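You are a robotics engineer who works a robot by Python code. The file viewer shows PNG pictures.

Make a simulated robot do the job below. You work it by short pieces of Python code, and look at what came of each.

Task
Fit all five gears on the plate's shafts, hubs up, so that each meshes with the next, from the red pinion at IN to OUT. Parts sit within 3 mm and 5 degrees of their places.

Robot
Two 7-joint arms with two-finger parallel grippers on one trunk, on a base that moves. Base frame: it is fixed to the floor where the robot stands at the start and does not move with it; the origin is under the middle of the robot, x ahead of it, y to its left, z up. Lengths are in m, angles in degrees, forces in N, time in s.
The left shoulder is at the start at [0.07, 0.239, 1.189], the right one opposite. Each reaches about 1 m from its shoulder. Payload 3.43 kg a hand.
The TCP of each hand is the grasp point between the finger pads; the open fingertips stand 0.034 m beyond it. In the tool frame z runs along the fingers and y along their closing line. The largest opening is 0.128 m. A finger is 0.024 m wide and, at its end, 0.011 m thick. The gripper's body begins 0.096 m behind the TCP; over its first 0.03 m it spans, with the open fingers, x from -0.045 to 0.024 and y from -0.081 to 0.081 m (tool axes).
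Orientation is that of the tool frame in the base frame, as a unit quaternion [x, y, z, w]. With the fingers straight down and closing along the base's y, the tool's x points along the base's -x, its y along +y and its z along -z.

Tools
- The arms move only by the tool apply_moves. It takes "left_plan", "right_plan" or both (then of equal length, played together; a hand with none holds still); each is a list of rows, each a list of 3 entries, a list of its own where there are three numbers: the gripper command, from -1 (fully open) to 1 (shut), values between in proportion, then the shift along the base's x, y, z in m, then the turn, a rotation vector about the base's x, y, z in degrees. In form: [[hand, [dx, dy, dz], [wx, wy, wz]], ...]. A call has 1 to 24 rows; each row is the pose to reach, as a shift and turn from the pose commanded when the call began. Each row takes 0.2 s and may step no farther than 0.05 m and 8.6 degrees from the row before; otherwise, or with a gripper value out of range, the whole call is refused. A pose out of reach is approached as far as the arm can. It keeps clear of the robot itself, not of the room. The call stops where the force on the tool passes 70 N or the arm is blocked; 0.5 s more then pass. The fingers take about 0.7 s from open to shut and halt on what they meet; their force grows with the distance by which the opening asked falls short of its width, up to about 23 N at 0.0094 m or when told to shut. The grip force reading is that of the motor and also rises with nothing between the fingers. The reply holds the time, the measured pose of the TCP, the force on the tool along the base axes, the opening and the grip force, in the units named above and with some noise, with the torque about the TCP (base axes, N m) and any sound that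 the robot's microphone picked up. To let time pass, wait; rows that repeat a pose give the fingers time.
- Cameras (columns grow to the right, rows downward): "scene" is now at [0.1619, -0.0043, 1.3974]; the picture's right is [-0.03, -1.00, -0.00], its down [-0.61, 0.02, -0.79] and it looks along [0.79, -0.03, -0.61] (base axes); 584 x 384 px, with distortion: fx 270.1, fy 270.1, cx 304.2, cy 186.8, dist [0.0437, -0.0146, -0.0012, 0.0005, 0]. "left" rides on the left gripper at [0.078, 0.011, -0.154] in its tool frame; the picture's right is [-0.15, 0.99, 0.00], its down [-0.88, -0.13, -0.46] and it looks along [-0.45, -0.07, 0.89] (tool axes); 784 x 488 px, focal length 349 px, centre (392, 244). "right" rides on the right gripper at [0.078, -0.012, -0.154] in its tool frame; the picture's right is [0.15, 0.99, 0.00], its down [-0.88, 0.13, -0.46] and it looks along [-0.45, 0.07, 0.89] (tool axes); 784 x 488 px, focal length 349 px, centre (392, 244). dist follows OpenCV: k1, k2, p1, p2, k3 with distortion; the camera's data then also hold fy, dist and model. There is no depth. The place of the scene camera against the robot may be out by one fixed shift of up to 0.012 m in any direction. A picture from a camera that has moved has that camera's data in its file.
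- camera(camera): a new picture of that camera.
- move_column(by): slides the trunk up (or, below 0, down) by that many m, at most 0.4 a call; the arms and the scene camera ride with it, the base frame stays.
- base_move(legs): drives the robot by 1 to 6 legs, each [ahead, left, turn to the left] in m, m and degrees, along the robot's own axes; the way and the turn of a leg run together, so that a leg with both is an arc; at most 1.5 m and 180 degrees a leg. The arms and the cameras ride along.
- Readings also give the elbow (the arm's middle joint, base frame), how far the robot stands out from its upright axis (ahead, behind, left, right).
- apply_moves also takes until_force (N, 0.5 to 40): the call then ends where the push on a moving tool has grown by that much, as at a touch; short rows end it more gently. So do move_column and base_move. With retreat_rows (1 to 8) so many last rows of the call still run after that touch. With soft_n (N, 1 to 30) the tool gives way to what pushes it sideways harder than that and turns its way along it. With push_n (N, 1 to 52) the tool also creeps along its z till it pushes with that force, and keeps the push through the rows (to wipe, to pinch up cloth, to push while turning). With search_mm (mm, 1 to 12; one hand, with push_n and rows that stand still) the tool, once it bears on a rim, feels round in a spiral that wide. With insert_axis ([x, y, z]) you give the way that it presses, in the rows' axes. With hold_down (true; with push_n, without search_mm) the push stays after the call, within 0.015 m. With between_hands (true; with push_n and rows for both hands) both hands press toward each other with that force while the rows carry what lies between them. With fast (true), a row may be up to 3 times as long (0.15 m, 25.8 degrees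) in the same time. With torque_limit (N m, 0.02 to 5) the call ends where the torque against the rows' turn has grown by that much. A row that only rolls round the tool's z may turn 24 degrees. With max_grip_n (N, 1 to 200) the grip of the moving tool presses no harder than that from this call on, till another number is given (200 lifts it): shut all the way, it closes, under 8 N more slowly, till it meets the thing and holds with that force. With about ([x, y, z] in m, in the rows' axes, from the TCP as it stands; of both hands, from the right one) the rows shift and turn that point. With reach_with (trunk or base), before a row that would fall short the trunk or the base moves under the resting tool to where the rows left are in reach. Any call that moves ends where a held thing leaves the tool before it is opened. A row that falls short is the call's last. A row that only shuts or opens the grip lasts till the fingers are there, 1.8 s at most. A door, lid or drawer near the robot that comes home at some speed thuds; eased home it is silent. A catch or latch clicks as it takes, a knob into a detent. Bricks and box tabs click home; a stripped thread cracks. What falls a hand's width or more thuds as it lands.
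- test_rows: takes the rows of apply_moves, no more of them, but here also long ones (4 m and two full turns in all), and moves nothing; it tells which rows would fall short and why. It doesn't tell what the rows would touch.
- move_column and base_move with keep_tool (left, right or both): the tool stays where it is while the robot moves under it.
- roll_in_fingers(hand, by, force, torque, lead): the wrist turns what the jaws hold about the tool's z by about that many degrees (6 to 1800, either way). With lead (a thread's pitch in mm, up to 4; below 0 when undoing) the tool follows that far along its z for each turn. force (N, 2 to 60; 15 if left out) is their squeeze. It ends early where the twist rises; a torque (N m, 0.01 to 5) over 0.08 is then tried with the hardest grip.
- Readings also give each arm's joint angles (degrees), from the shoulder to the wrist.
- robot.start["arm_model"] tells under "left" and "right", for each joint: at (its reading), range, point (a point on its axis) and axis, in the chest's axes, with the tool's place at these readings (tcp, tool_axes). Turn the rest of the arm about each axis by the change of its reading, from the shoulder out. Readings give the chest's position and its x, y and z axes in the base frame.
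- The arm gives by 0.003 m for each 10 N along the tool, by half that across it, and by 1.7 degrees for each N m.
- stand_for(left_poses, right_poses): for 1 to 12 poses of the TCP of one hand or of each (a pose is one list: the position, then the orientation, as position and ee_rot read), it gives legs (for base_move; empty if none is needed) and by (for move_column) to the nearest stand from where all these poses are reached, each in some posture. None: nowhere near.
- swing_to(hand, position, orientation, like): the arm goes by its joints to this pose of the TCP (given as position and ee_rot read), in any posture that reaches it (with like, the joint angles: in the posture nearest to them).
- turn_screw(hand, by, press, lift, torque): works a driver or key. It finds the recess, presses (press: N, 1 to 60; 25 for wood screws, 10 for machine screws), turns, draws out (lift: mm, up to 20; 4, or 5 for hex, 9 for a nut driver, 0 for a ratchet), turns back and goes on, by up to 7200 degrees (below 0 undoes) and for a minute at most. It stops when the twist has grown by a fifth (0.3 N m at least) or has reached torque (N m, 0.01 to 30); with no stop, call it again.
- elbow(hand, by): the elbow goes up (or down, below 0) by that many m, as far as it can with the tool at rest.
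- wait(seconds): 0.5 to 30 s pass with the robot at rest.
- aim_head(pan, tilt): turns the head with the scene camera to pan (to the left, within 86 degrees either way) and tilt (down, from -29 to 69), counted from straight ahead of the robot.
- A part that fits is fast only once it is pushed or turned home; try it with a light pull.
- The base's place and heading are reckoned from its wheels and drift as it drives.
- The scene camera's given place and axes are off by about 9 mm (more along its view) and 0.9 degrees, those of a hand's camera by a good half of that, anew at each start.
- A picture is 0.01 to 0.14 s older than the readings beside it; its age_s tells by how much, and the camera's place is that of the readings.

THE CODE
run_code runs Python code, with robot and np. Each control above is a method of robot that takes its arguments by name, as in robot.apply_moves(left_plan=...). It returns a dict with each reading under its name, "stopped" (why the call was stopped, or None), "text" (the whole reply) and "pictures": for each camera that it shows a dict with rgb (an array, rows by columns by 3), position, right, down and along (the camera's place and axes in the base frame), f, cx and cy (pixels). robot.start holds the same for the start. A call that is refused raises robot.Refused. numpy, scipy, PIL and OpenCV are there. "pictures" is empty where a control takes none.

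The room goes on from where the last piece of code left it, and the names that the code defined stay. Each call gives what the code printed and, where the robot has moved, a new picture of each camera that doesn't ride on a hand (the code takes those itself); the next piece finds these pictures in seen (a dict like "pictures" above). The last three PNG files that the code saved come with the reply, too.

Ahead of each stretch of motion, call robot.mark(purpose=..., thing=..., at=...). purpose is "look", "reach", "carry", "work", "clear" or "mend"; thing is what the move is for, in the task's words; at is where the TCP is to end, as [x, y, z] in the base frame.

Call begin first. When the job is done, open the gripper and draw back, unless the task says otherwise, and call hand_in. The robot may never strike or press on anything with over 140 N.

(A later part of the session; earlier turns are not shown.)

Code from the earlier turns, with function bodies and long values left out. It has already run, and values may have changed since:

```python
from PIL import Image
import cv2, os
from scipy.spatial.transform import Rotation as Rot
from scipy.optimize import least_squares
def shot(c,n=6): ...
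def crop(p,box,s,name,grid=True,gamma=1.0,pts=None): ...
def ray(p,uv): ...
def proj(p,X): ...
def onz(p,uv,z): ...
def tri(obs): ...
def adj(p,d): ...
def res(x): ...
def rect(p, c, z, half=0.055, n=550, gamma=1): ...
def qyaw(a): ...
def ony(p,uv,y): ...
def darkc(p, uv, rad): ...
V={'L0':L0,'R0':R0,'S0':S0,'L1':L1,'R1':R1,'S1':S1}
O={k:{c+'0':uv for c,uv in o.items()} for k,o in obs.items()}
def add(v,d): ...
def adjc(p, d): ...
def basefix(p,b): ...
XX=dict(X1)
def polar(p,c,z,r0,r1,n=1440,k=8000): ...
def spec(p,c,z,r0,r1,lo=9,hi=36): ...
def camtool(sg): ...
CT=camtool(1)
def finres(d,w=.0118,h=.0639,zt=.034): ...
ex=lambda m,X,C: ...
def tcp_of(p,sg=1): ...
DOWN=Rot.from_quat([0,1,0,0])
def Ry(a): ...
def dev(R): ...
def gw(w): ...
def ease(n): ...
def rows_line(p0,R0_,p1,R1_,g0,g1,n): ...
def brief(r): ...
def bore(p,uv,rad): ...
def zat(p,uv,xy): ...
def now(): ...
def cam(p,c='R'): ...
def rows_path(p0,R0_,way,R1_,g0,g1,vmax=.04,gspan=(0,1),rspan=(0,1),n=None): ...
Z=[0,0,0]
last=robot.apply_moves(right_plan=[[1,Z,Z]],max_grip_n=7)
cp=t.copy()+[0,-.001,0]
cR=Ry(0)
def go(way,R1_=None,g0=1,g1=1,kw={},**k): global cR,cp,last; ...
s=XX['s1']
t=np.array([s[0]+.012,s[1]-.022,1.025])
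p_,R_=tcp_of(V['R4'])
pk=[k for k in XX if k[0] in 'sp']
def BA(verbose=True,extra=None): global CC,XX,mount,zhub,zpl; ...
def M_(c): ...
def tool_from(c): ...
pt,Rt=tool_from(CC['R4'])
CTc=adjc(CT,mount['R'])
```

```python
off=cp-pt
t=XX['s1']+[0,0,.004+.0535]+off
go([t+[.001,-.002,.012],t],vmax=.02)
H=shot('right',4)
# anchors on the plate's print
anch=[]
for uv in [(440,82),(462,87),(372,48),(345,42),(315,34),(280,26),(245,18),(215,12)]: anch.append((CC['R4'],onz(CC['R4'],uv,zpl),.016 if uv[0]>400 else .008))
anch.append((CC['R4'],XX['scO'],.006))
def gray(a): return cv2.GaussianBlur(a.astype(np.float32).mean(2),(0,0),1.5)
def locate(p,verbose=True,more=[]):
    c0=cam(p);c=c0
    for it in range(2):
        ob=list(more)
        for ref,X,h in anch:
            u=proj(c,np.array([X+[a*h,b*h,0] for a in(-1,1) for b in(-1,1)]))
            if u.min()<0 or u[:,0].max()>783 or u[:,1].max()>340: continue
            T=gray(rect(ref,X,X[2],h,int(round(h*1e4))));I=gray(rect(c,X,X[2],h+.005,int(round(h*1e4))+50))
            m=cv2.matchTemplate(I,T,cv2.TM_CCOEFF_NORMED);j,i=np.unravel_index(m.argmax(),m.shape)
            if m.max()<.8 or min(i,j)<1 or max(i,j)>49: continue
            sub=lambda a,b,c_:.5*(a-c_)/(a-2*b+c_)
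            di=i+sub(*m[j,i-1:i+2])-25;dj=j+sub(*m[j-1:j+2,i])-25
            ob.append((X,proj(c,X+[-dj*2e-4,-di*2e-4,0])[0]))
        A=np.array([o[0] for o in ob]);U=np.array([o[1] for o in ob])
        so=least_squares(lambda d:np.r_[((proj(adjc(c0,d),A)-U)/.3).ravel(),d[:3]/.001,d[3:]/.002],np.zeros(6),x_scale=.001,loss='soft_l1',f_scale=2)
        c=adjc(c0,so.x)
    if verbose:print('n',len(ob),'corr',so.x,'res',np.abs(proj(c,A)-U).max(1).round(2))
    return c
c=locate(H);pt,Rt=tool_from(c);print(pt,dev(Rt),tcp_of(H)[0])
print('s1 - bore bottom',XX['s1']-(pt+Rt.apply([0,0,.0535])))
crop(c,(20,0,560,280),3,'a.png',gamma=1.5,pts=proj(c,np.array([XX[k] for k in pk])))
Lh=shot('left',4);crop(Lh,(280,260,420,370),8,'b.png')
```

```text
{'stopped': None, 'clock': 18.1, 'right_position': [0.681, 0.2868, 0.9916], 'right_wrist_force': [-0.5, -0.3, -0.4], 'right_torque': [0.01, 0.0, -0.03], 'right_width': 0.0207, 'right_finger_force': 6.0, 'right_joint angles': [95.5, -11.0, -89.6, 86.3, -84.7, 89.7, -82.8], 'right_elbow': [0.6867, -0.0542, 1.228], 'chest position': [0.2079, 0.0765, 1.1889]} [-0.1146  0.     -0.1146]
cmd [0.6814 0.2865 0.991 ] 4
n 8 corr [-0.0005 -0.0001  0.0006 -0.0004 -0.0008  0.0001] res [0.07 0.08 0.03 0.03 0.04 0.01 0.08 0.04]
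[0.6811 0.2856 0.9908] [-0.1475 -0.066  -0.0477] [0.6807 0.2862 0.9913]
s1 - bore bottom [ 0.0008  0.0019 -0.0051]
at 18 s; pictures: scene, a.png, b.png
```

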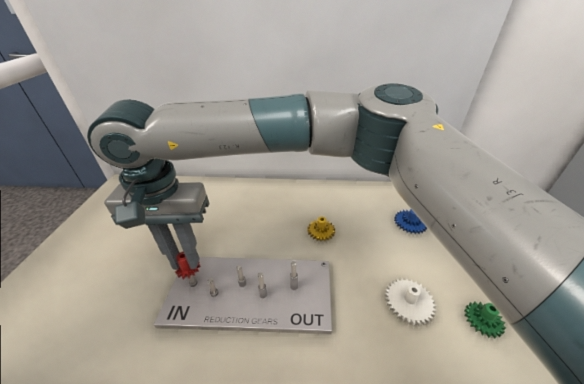

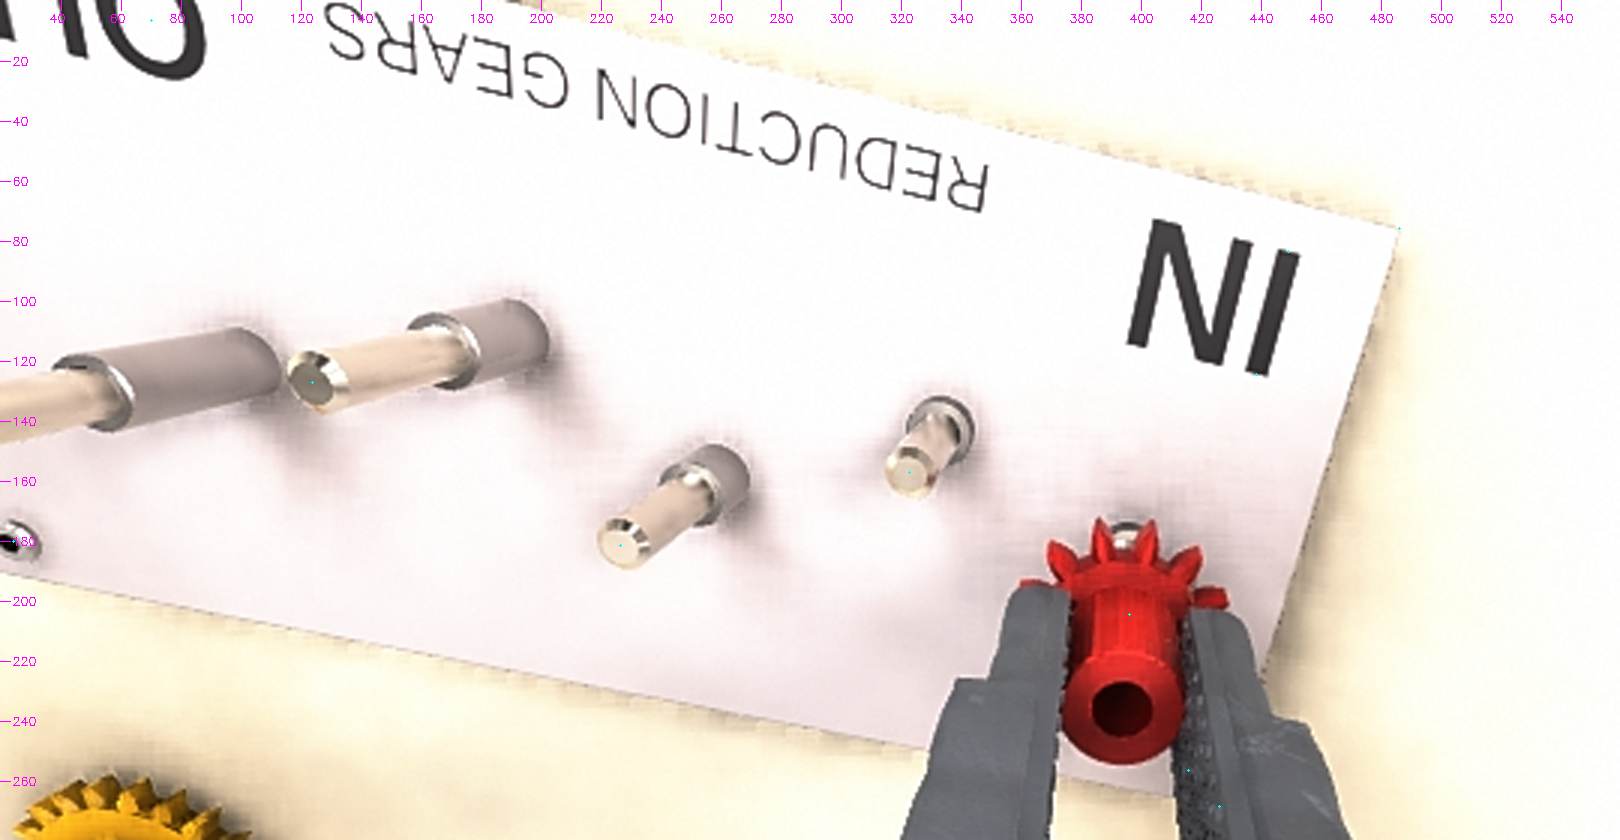

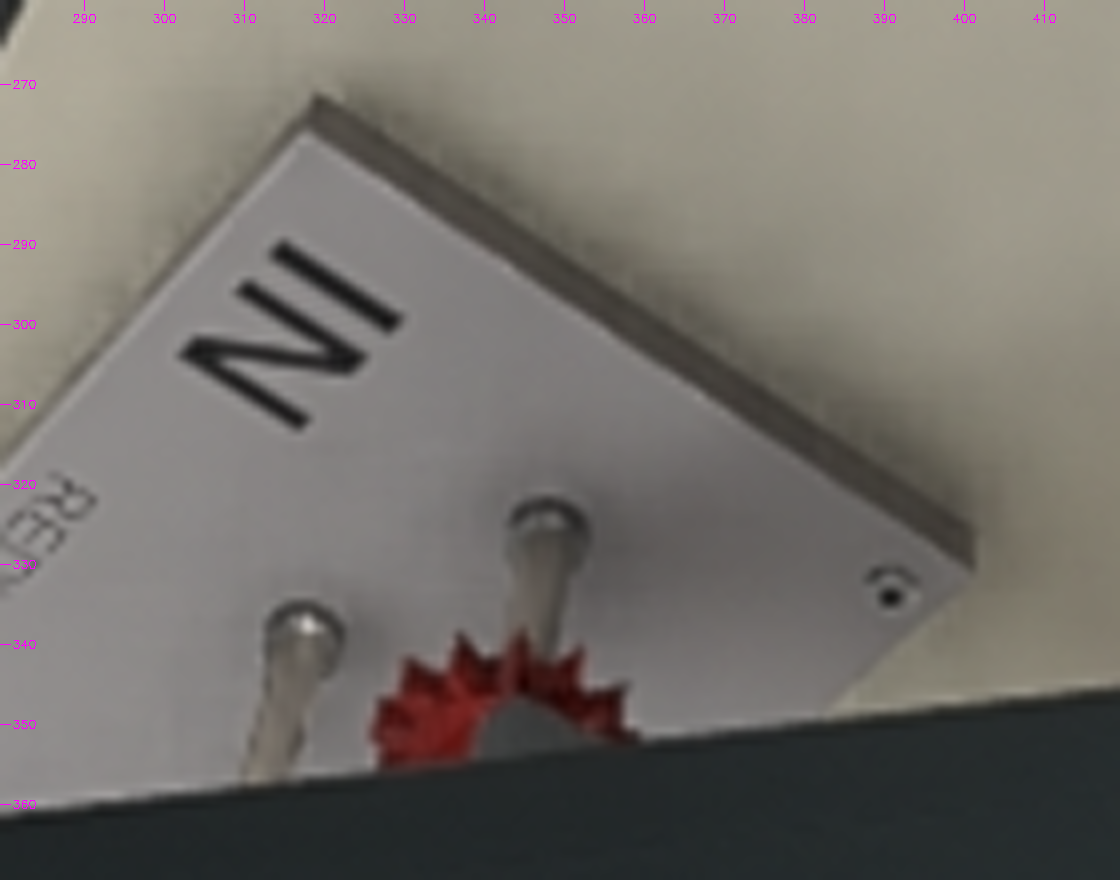

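```python
def descend(dxy,total,yaw=0,f=4,first=(.001,.002,.004,.007)):
    global last,cp,cR
    zs=list(first)+list(np.linspace(first[-1],total,int(np.ceil((total-first[-1])/.005))+1)[1:])
    rows=[[1,[float(dxy[0]),float(dxy[1]),-float(z)],[0,0,float(yaw)]] for z in zs]
    last=robot.apply_moves(right_plan=rows,until_force=f);brief(last)
    cp=cp+[dxy[0],dxy[1],-total];cR=Rot.from_euler('z',yaw,degrees=True)*cR
    if last['stopped']: cp[2]=last['right_position'][2]
robot.mark(purpose='carry',thing='red pinion',at=[.682,.288,.949])
descend([.001,.0019],.0435)
H=shot('right',4);c=locate(H);pt,Rt=tool_from(c);print(pt,dev(Rt),tcp_of(H)[0])
print('s1 - bore bottom',XX['s1']-(pt+Rt.apply([0,0,.0535])))
crop(c,(280,130,480,290),6,'a.png',gamma=1)
Lh=shot('left',4);crop(Lh,(280,260,420,370),8,'b.png')
```

```text
{'stopped': "stopped in row 12 (right hand): the force on the tool changed by as much as was asked; the commanded pose now lies on the row's line, as far along as the tool got", 'clock': 21.4, 'right_position': [0.6818, 0.2872, 0.9506], 'right_wrist_force': [-1.0, -0.4, 0.3], 'right_torque': [0.04, 0.0, -0.03], 'right_width': 0.0207, 'right_finger_force': 5.8, 'right_joint angles': [92.3, -11.2, -92.6, 86.2, -87.7, 87.1, -82.8], 'right_elbow': [0.6851, -0.0525, 1.2044], 'chest position': [0.2076, 0.0766, 1.1888]} [-0.1146  0.     -0.1146]
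n 6 corr [-0.001  -0.0008  0.0005  0.0003 -0.0004 -0.0003] res [0.04 0.04 0.04 0.05 0.05 0.06]
[0.682  0.2871 0.9489] [-0.1796  0.0035 -0.0411] [0.6823 0.2882 0.9497]
s1 - bore bottom [-0.      0.0004  0.0368]
at 21 s; pictures: scene, a.png, b.png
```

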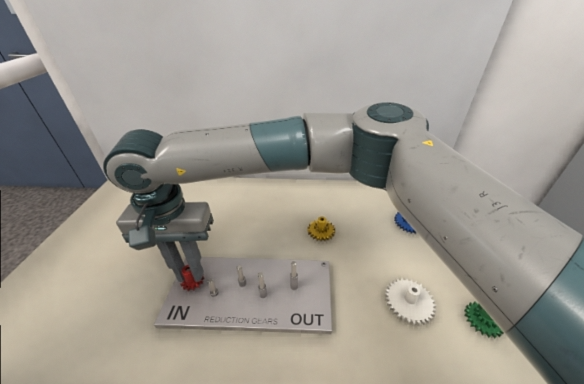

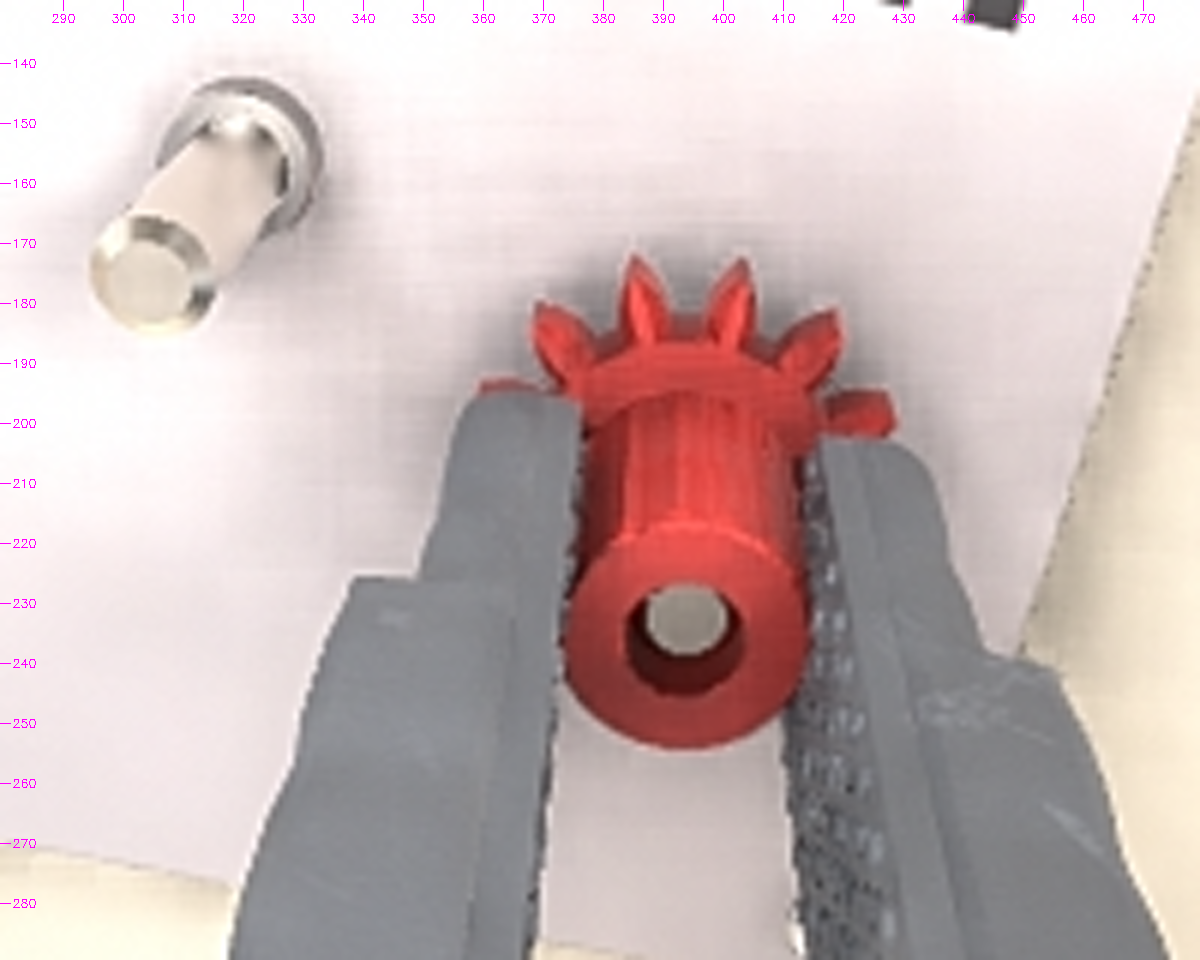

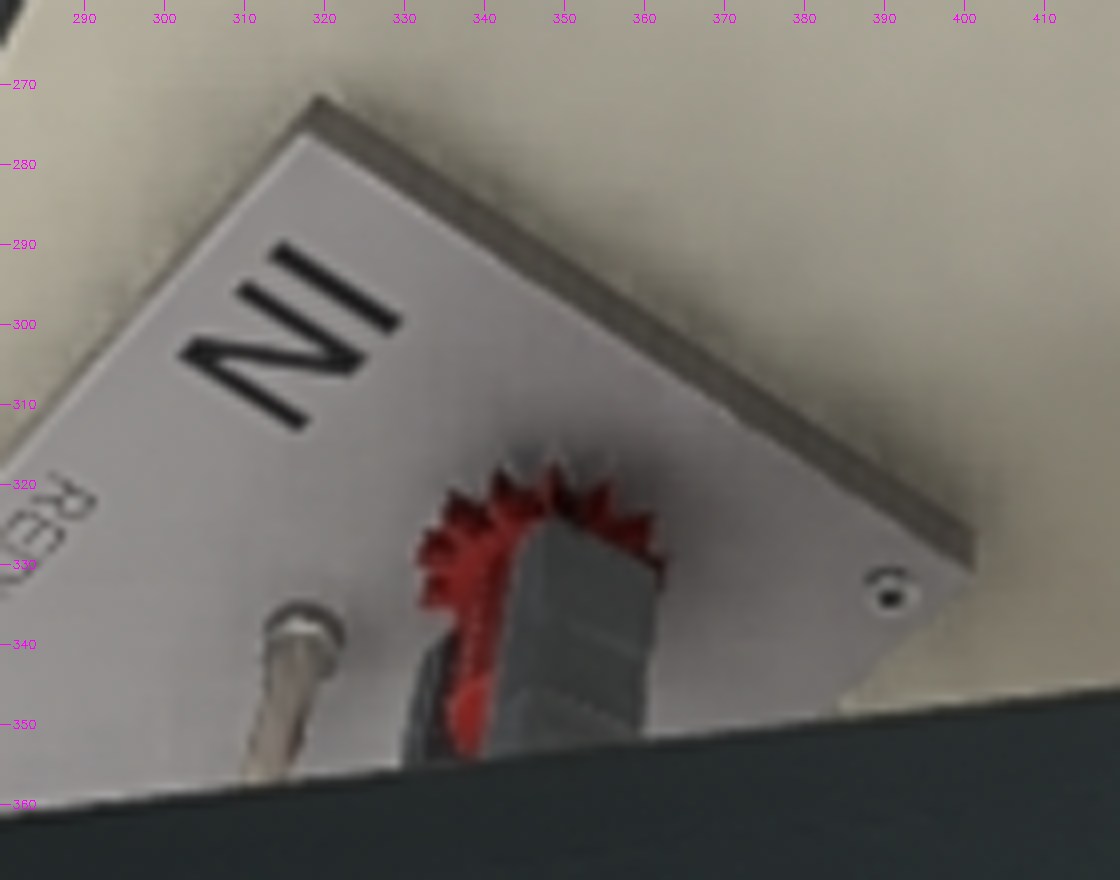

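```python
Hred=c
GE=dict(red=(13,None),yellow=(22,11),blue=(26,14),green=(20,12),white=(30,None))
rt=lambda n:.0015*n+.0024
def tips(cxy,z,n,ph,r=None):
    a=np.radians(ph+np.arange(n)*360/n);r=r or rt(n)
    return np.stack([cxy[0]+r*np.cos(a),cxy[1]+r*np.sin(a),np.full(n,z)],1)
def strip(c,X,z,n,gamma=1):
    a,rr=polar(c,X,z,rt(n)-.009,rt(n)+.004);a=(255*(a/255.)**gamma).astype(np.uint8).copy();a[32,::6]=(255,0,255)
    for d in range(0,360,10):
        cv2.line(a,(d*4,0),(d*4,6),(255,0,255),1)
        if d%20==0:cv2.putText(a,str(d),(d*4-10,16),0,.35,(255,0,255),1)
    return a
rows=[]
for v in ['R2','R4']:
    for dz,n in [(.042,22),(.032,22),(.022,11),(.020,11),(.018,11)]:rows.append(strip(CC[v],XX['yellow'],zhub-dz,n))
Image.fromarray(np.vstack(rows)).save('a.png')
crop(CC['R4'],(65,222,165,310),12,'b.png')
```

```text
at 21 s; pictures: a.png, b.png
```

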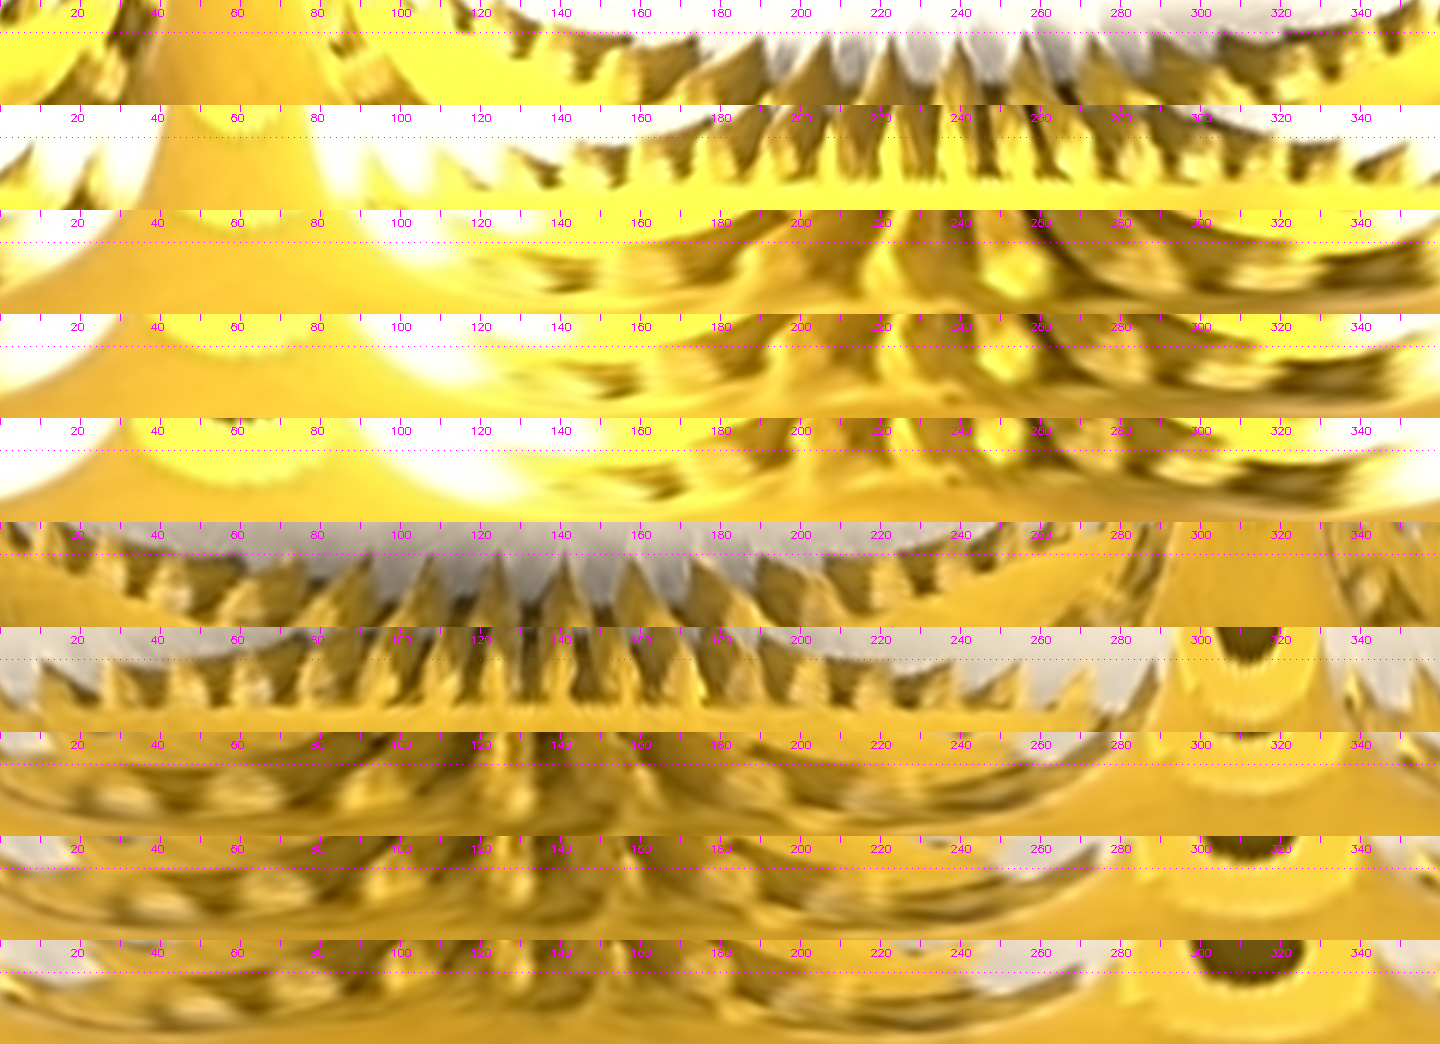

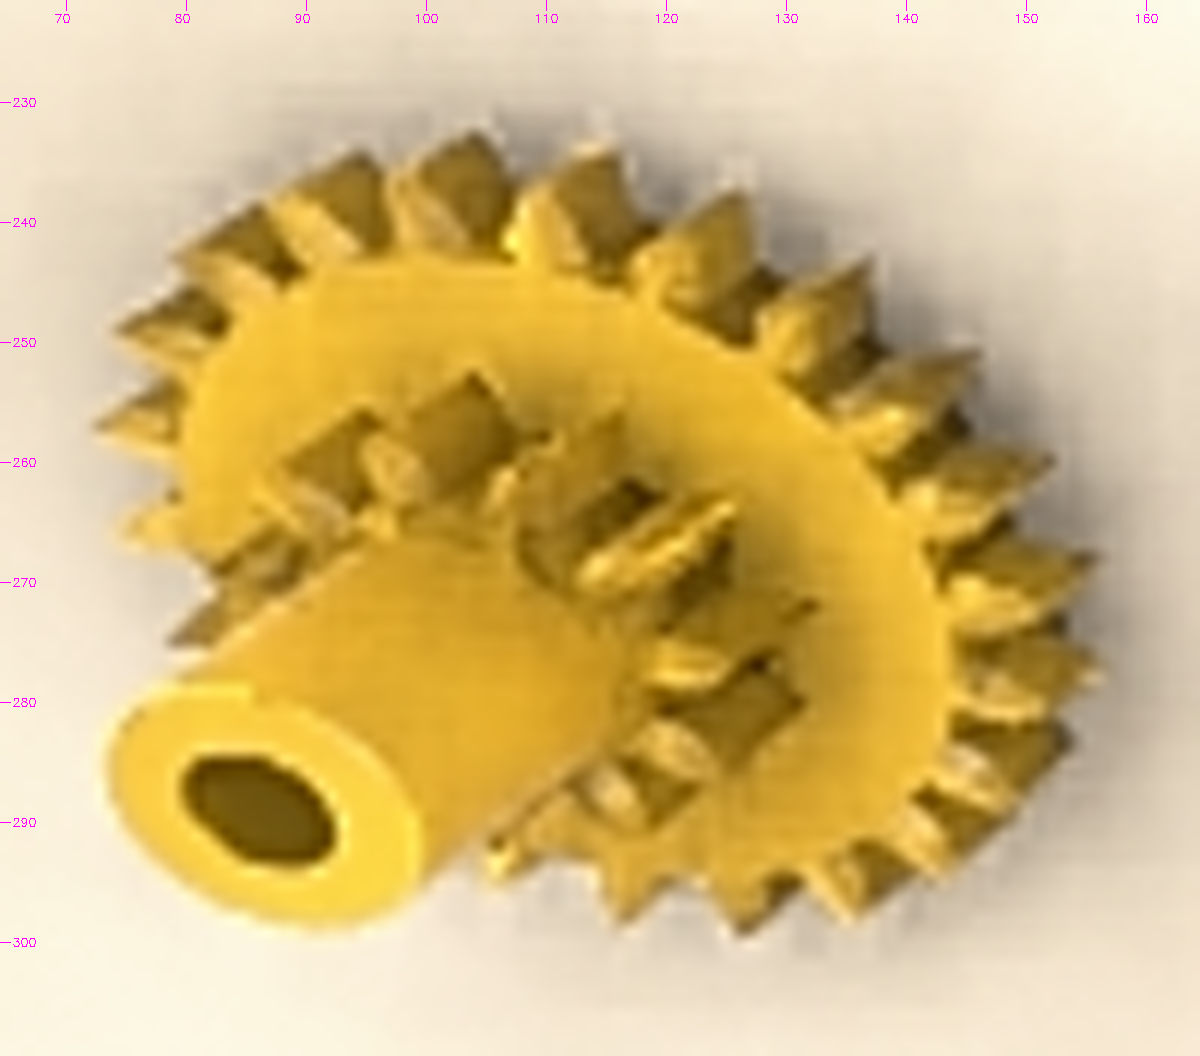

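```python
GO=gw(.040)
def release(name):
    global last
    robot.mark(purpose='clear',thing=name,at=cp.tolist())
    last=robot.apply_moves(right_plan=[[GO,Z,Z]]);print('open',last['right_width'],last['stopped'])
def hubview(name='a.png'):
    G=shot('right',4);p_,R_=tcp_of(G)
    uv,e=bore(G,(393.6,232),10);print('tcp',p_,dev(R_),'bore',uv,e,'in tool',onz(CTc,uv,p_[2]-zhub))
    crop(G,(300,120,490,290),6,name,gamma=1.2,pts=proj(CTc,np.array([[0,0,.018]])))
    return G
release('red pinion')
assert last['right_width']>.034
t=np.array([*XX['yellow'][:2],zhub+.018])
robot.mark(purpose='reach',thing='yellow gear',at=t.tolist())
go([cp+[0,0,.03],[.715,.245,1.012],[.80,.055,1.0],t+[0,0,.028],t],g0=GO,g1=GO,vmax=.045)
G=hubview()
```

```text
open 0.0398 None
{'stopped': None, 'clock': 24.9, 'right_position': [0.8269, 0.0111, 0.9366], 'right_wrist_force': [-0.6, 1.1, -0.1], 'right_torque': [0.04, -0.03, -0.01], 'right_width': 0.0398, 'right_finger_force': 0.0, 'right_joint angles': [89.7, 21.9, -91.6, 92.8, -90.5, 88.4, -109.2], 'right_elbow': [0.6817, -0.2963, 1.1852], 'chest position': [0.2084, 0.0761, 1.1883]} [-0.2292  0.1146 -0.1146]
cmd [0.8295 0.0126 0.9367] 12
tcp [0.8274 0.0109 0.937 ] [-0.2864  0.134  -0.105 ] bore (398.1, 232.94) [17.4 19.7] in tool [-0.0012  0.0027  0.0183]
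at 25 s; pictures: scene, a.png
```

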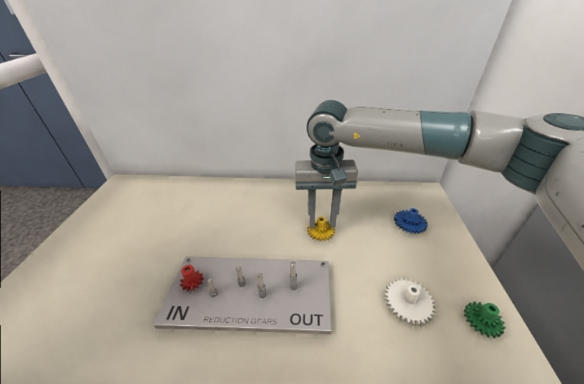

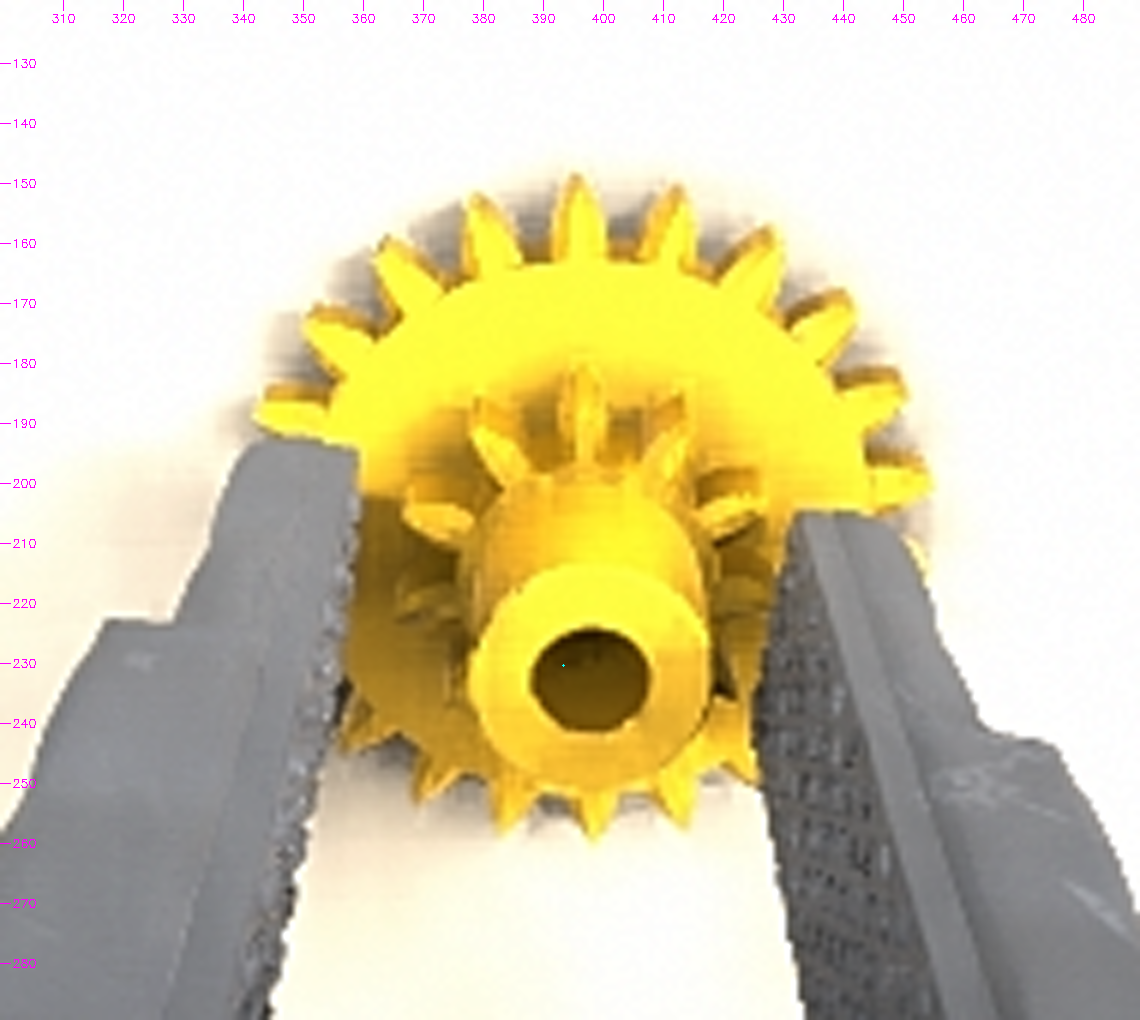

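```python
def grip(name,d):
    global last,cp
    d=[float(x) for x in d];cp=cp+d
    robot.mark(purpose='reach',thing=name,at=cp.tolist())
    rows=[[gw(.034),d,Z],[1,d,Z]] if np.linalg.norm(d)>0 else [[1,Z,Z]]
    last=robot.apply_moves(right_plan=rows,max_grip_n=7);brief(last)
grip('yellow gear',[.001,.0022,-.0005])
G=hubview()
```

```text
{'stopped': None, 'clock': 26.8, 'right_position': [0.8285, 0.0135, 0.9356], 'right_wrist_force': [-0.6, -0.4, 0.7], 'right_torque': [0.0, -0.02, 0.03], 'right_width': 0.0214, 'right_finger_force': 6.9, 'right_joint angles': [89.6, 21.4, -91.5, 92.3, -90.5, 88.4, -109.2], 'right_elbow': [0.684, -0.2955, 1.1857], 'chest position': [0.2085, 0.0761, 1.1882]} [-0.1146  0.2292  0.    ]
tcp [0.8297 0.0134 0.9367] [-0.1666  0.1092 -0.0482] bore (393.34, 231.25) [17.8 20.4] in tool [-0.0005  0.      0.018 ]
at 27 s; pictures: scene, a.png
```

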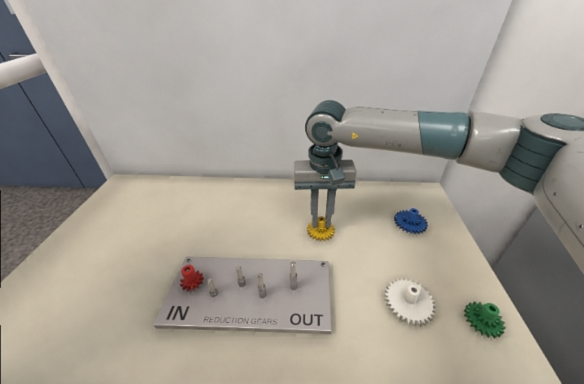

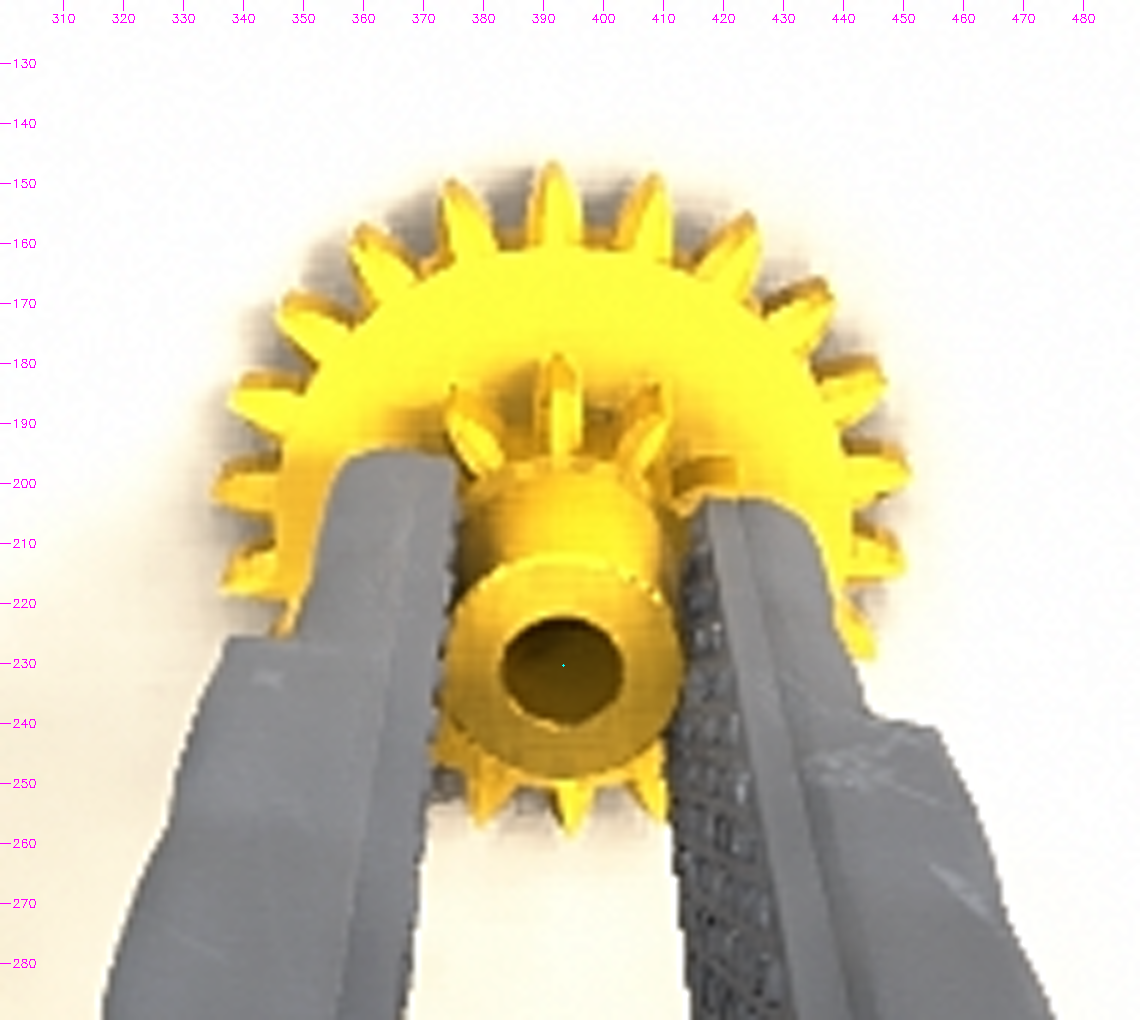

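```python
def held_cam(G):
    c=dict(CTc);c['rgb']=G['rgb']
    for k in ['position','right','down','along']:c[k]=DOWN.apply(CTc[k])
    return c
def phase(c,cxy,z,n,uvs):
    P=np.array([onz(c,uv,z) for uv in uvs])[:,:2]-np.array(cxy[:2]);a=np.arctan2(P[:,1],P[:,0])
    ph=np.degrees(np.angle(np.exp(1j*n*a).sum()))/n
    print(' r',np.linalg.norm(P,axis=1),'ph',(np.degrees(a)-ph+180/n)%(360/n)-180/n+ph);return ph
def mesh_turn(A,phA,nA,B,phB,nB):
    th=np.degrees(np.arctan2(B[1]-A[1],B[0]-A[0]))
    e=(.5-(phA-th)*nA/360-(phB-th-180)*nB/360+.5)%1-.5
    return e*360/nB
hc=held_cam(G);hz=.0175;hb=onz(hc,(393.34,231.25),-hz);print(hb)
phY=phase(hc,hb,-hz-.042,22,[(391.8,146.3),(408.7,148.3),(375,149.3),(424.3,154.8),(360.3,157)])
phR=phase(Hred,XX['s1'],.8955,13,[(385.5,171.8),(403.3,172.3),(369.2,179.8),(418.7,181.3)])
yaw=mesh_turn(XX['s1'],phR,13,XX['s2'],phY,22);print(phY,phR,yaw)
Lh2=shot('left',4);crop(Lh2,(280,260,420,370),8,'b.png')
crop(G,(300,120,490,290),6,'a.png',gamma=1.2,pts=proj(hc,np.vstack([tips(hb,-hz-.042,22,phY),tips(hb,-hz-.033,22,phY)])))
```

```text
[ 0.0003 -0.     -0.0175]
 r [0.0351 0.0351 0.035  0.0353 0.0348] ph [-6.7523 -6.7564 -6.6582 -6.831  -6.6797]
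 r [0.0219 0.0218 0.0221 0.0215] ph [7.6083 7.558  8.4943 6.4748]
-6.73553404953093 7.534498558708431 5.580332306632992
at 27 s; pictures: b.png, a.png
```

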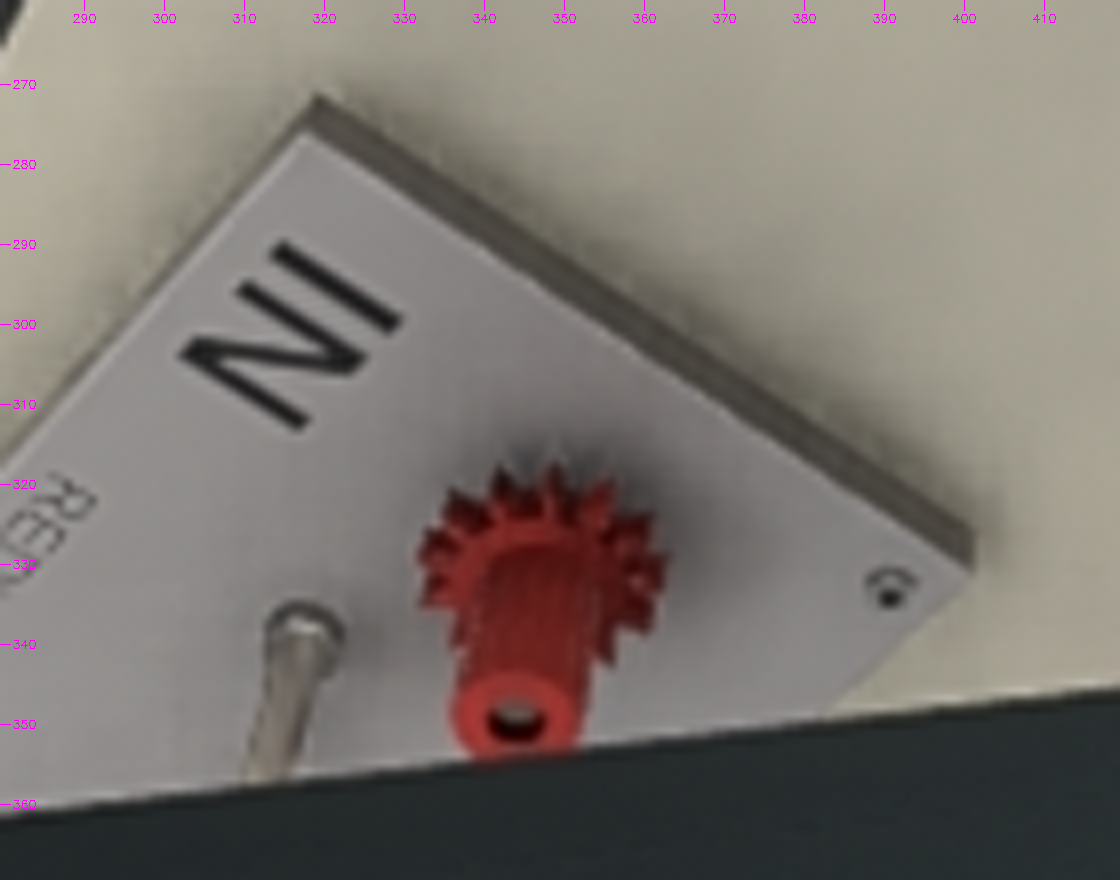

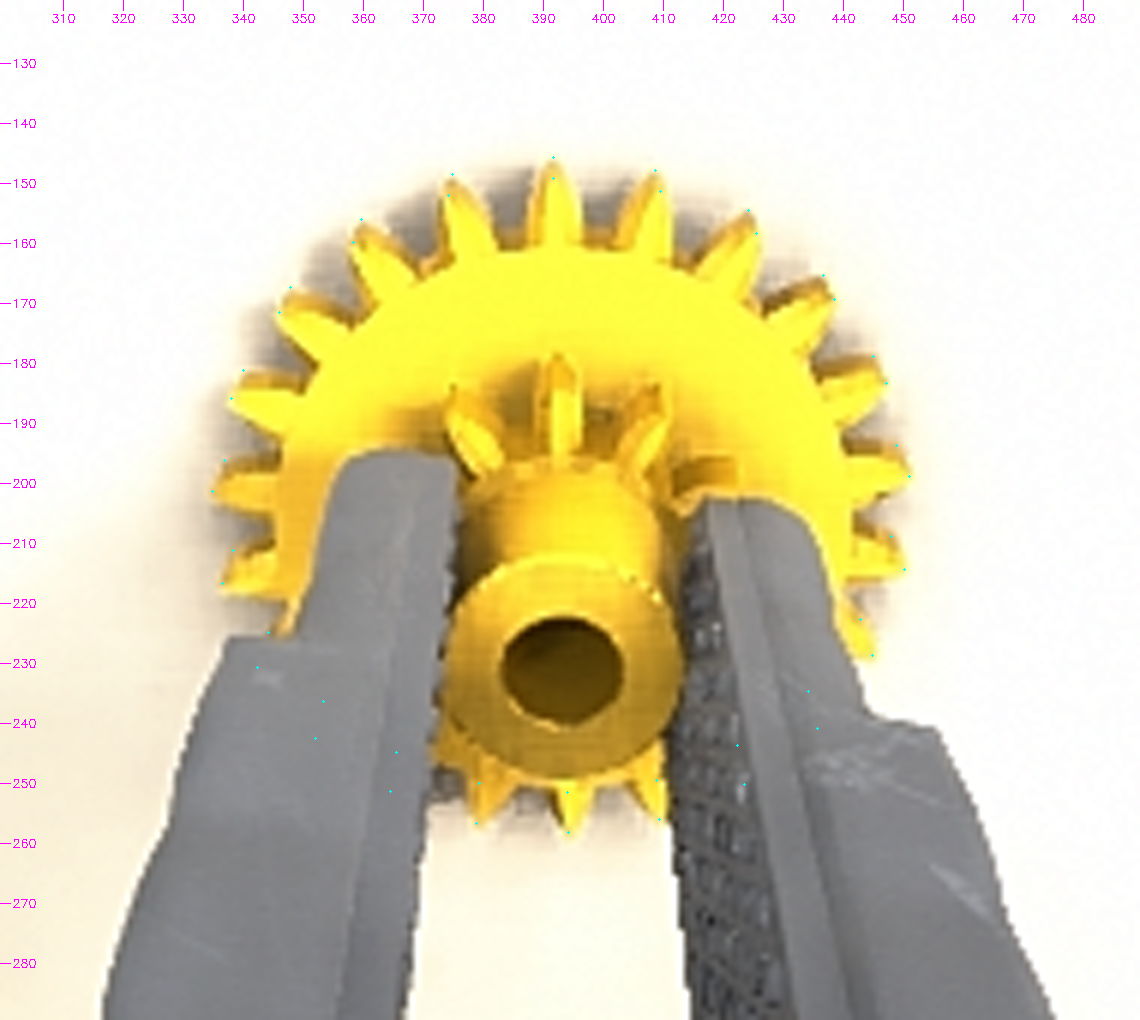

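```python
off=np.array([.0006,.0014,.0003])
def hover_check(s,hz,box=(200,40,560,290),extra_pts=None):
    global H,c,pt,Rt
    H=shot('right',4);c=locate(H);pt,Rt=tool_from(c)
    uv,e=bore(H,(393.4,231),10);b=onz(CTc,uv,hz)
    d=XX[s]-(pt+Rt.apply(b+[0,0,.042]))
    print('tool',pt,dev(Rt),'bore',uv,e,b,'shaft - bore bottom',d)
    P=np.array([XX[k] for k in pk])
    if extra_pts is not None:P=np.vstack([P,extra_pts])
    crop(c,box,4,'a.png',gamma=1.3,pts=proj(c,P));return d
t=XX['s2']+[0,0,.004+hz+.042]+off-[hb[0],hb[1],0]
robot.mark(purpose='carry',thing='yellow gear',at=(t-[0,0,.041]).tolist())
go([cp+[0,0,.03],[.79,.09,1.02],[.71,.205,1.038],t+[.002,-.001,.022],t],Ry(yaw),vmax=.045,rspan=(.1,.8))
d=hover_check('s2',hz,extra_pts=tips(XX['s1'],.8955,13,phR))
```

```text
{'stopped': None, 'clock': 29.5, 'right_position': [0.6602, 0.2404, 0.9945], 'right_wrist_force': [-0.3, -0.2, -0.8], 'right_torque': [0.03, 0.0, 0.02], 'right_width': 0.0216, 'right_finger_force': 6.7, 'right_joint angles': [96.2, -5.0, -89.1, 97.4, -84.1, 89.8, -83.4], 'right_elbow': [0.6923, -0.0983, 1.2322], 'chest position': [0.2074, 0.0764, 1.1846]} [-0.3438 -0.1146  5.6161]
cmd [0.6589 0.2414 0.996 ] 11
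n 8 corr [-0.0011 -0.0009 -0.0005  0.0008 -0.0018 -0.0006] res [0.06 0.05 0.05 0.03 0.02 0.07 0.08 0.08]
tool [0.6598 0.2391 0.9934] [-0.3497 -0.1145  5.6677] bore (393.45, 231.17) [17.7 20.4] [-0.0002  0.      0.0175] shaft - bore bottom [-0.0016  0.0012 -0.0016]
at 29 s; pictures: scene, a.png
```

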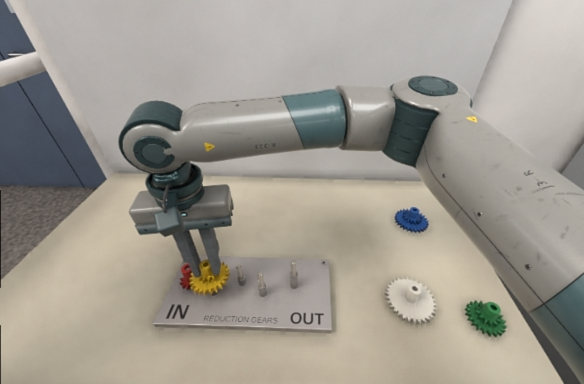

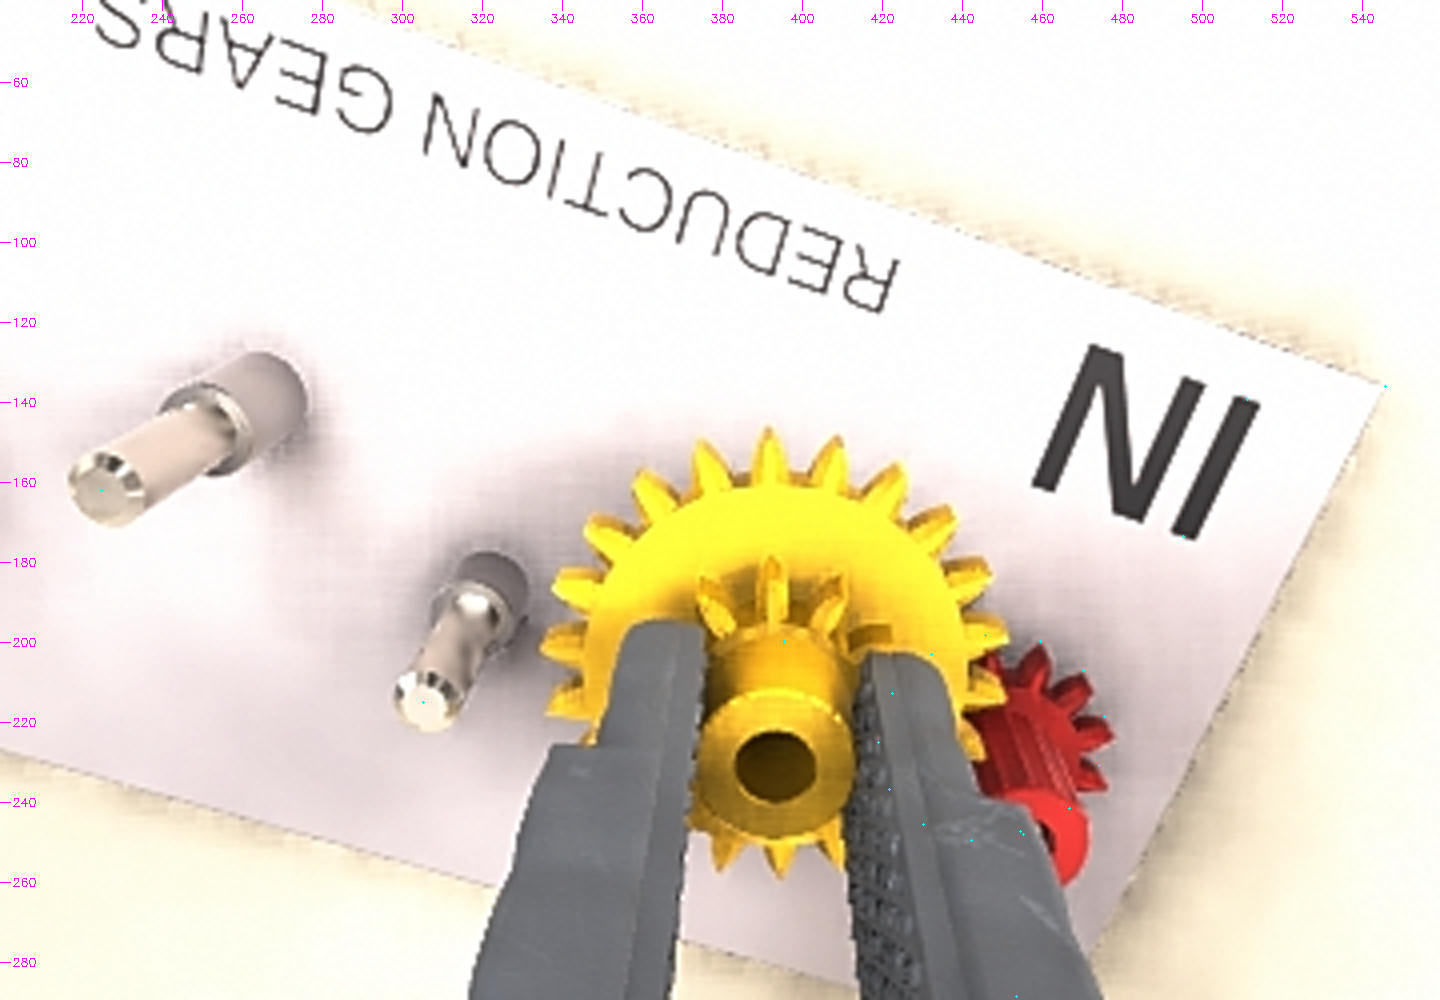

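```python
d=hover_check('s2',hz,extra_pts=tips(XX['s1'],.8955,13,phR));print(tcp_of(H)[0])
```

```text
n 8 corr [-0.0011 -0.0009 -0.0005  0.0008 -0.0018 -0.0006] res [0.06 0.05 0.05 0.03 0.02 0.07 0.08 0.08]
tool [0.6598 0.2391 0.9934] [-0.3494 -0.1144  5.6679] bore (393.44, 231.18) [17.8 20.4] [-0.0002  0.      0.0175] shaft - bore bottom [-0.0016  0.0012 -0.0016]
[0.6606 0.2408 0.9934]
at 29 s; pictures: a.png
```

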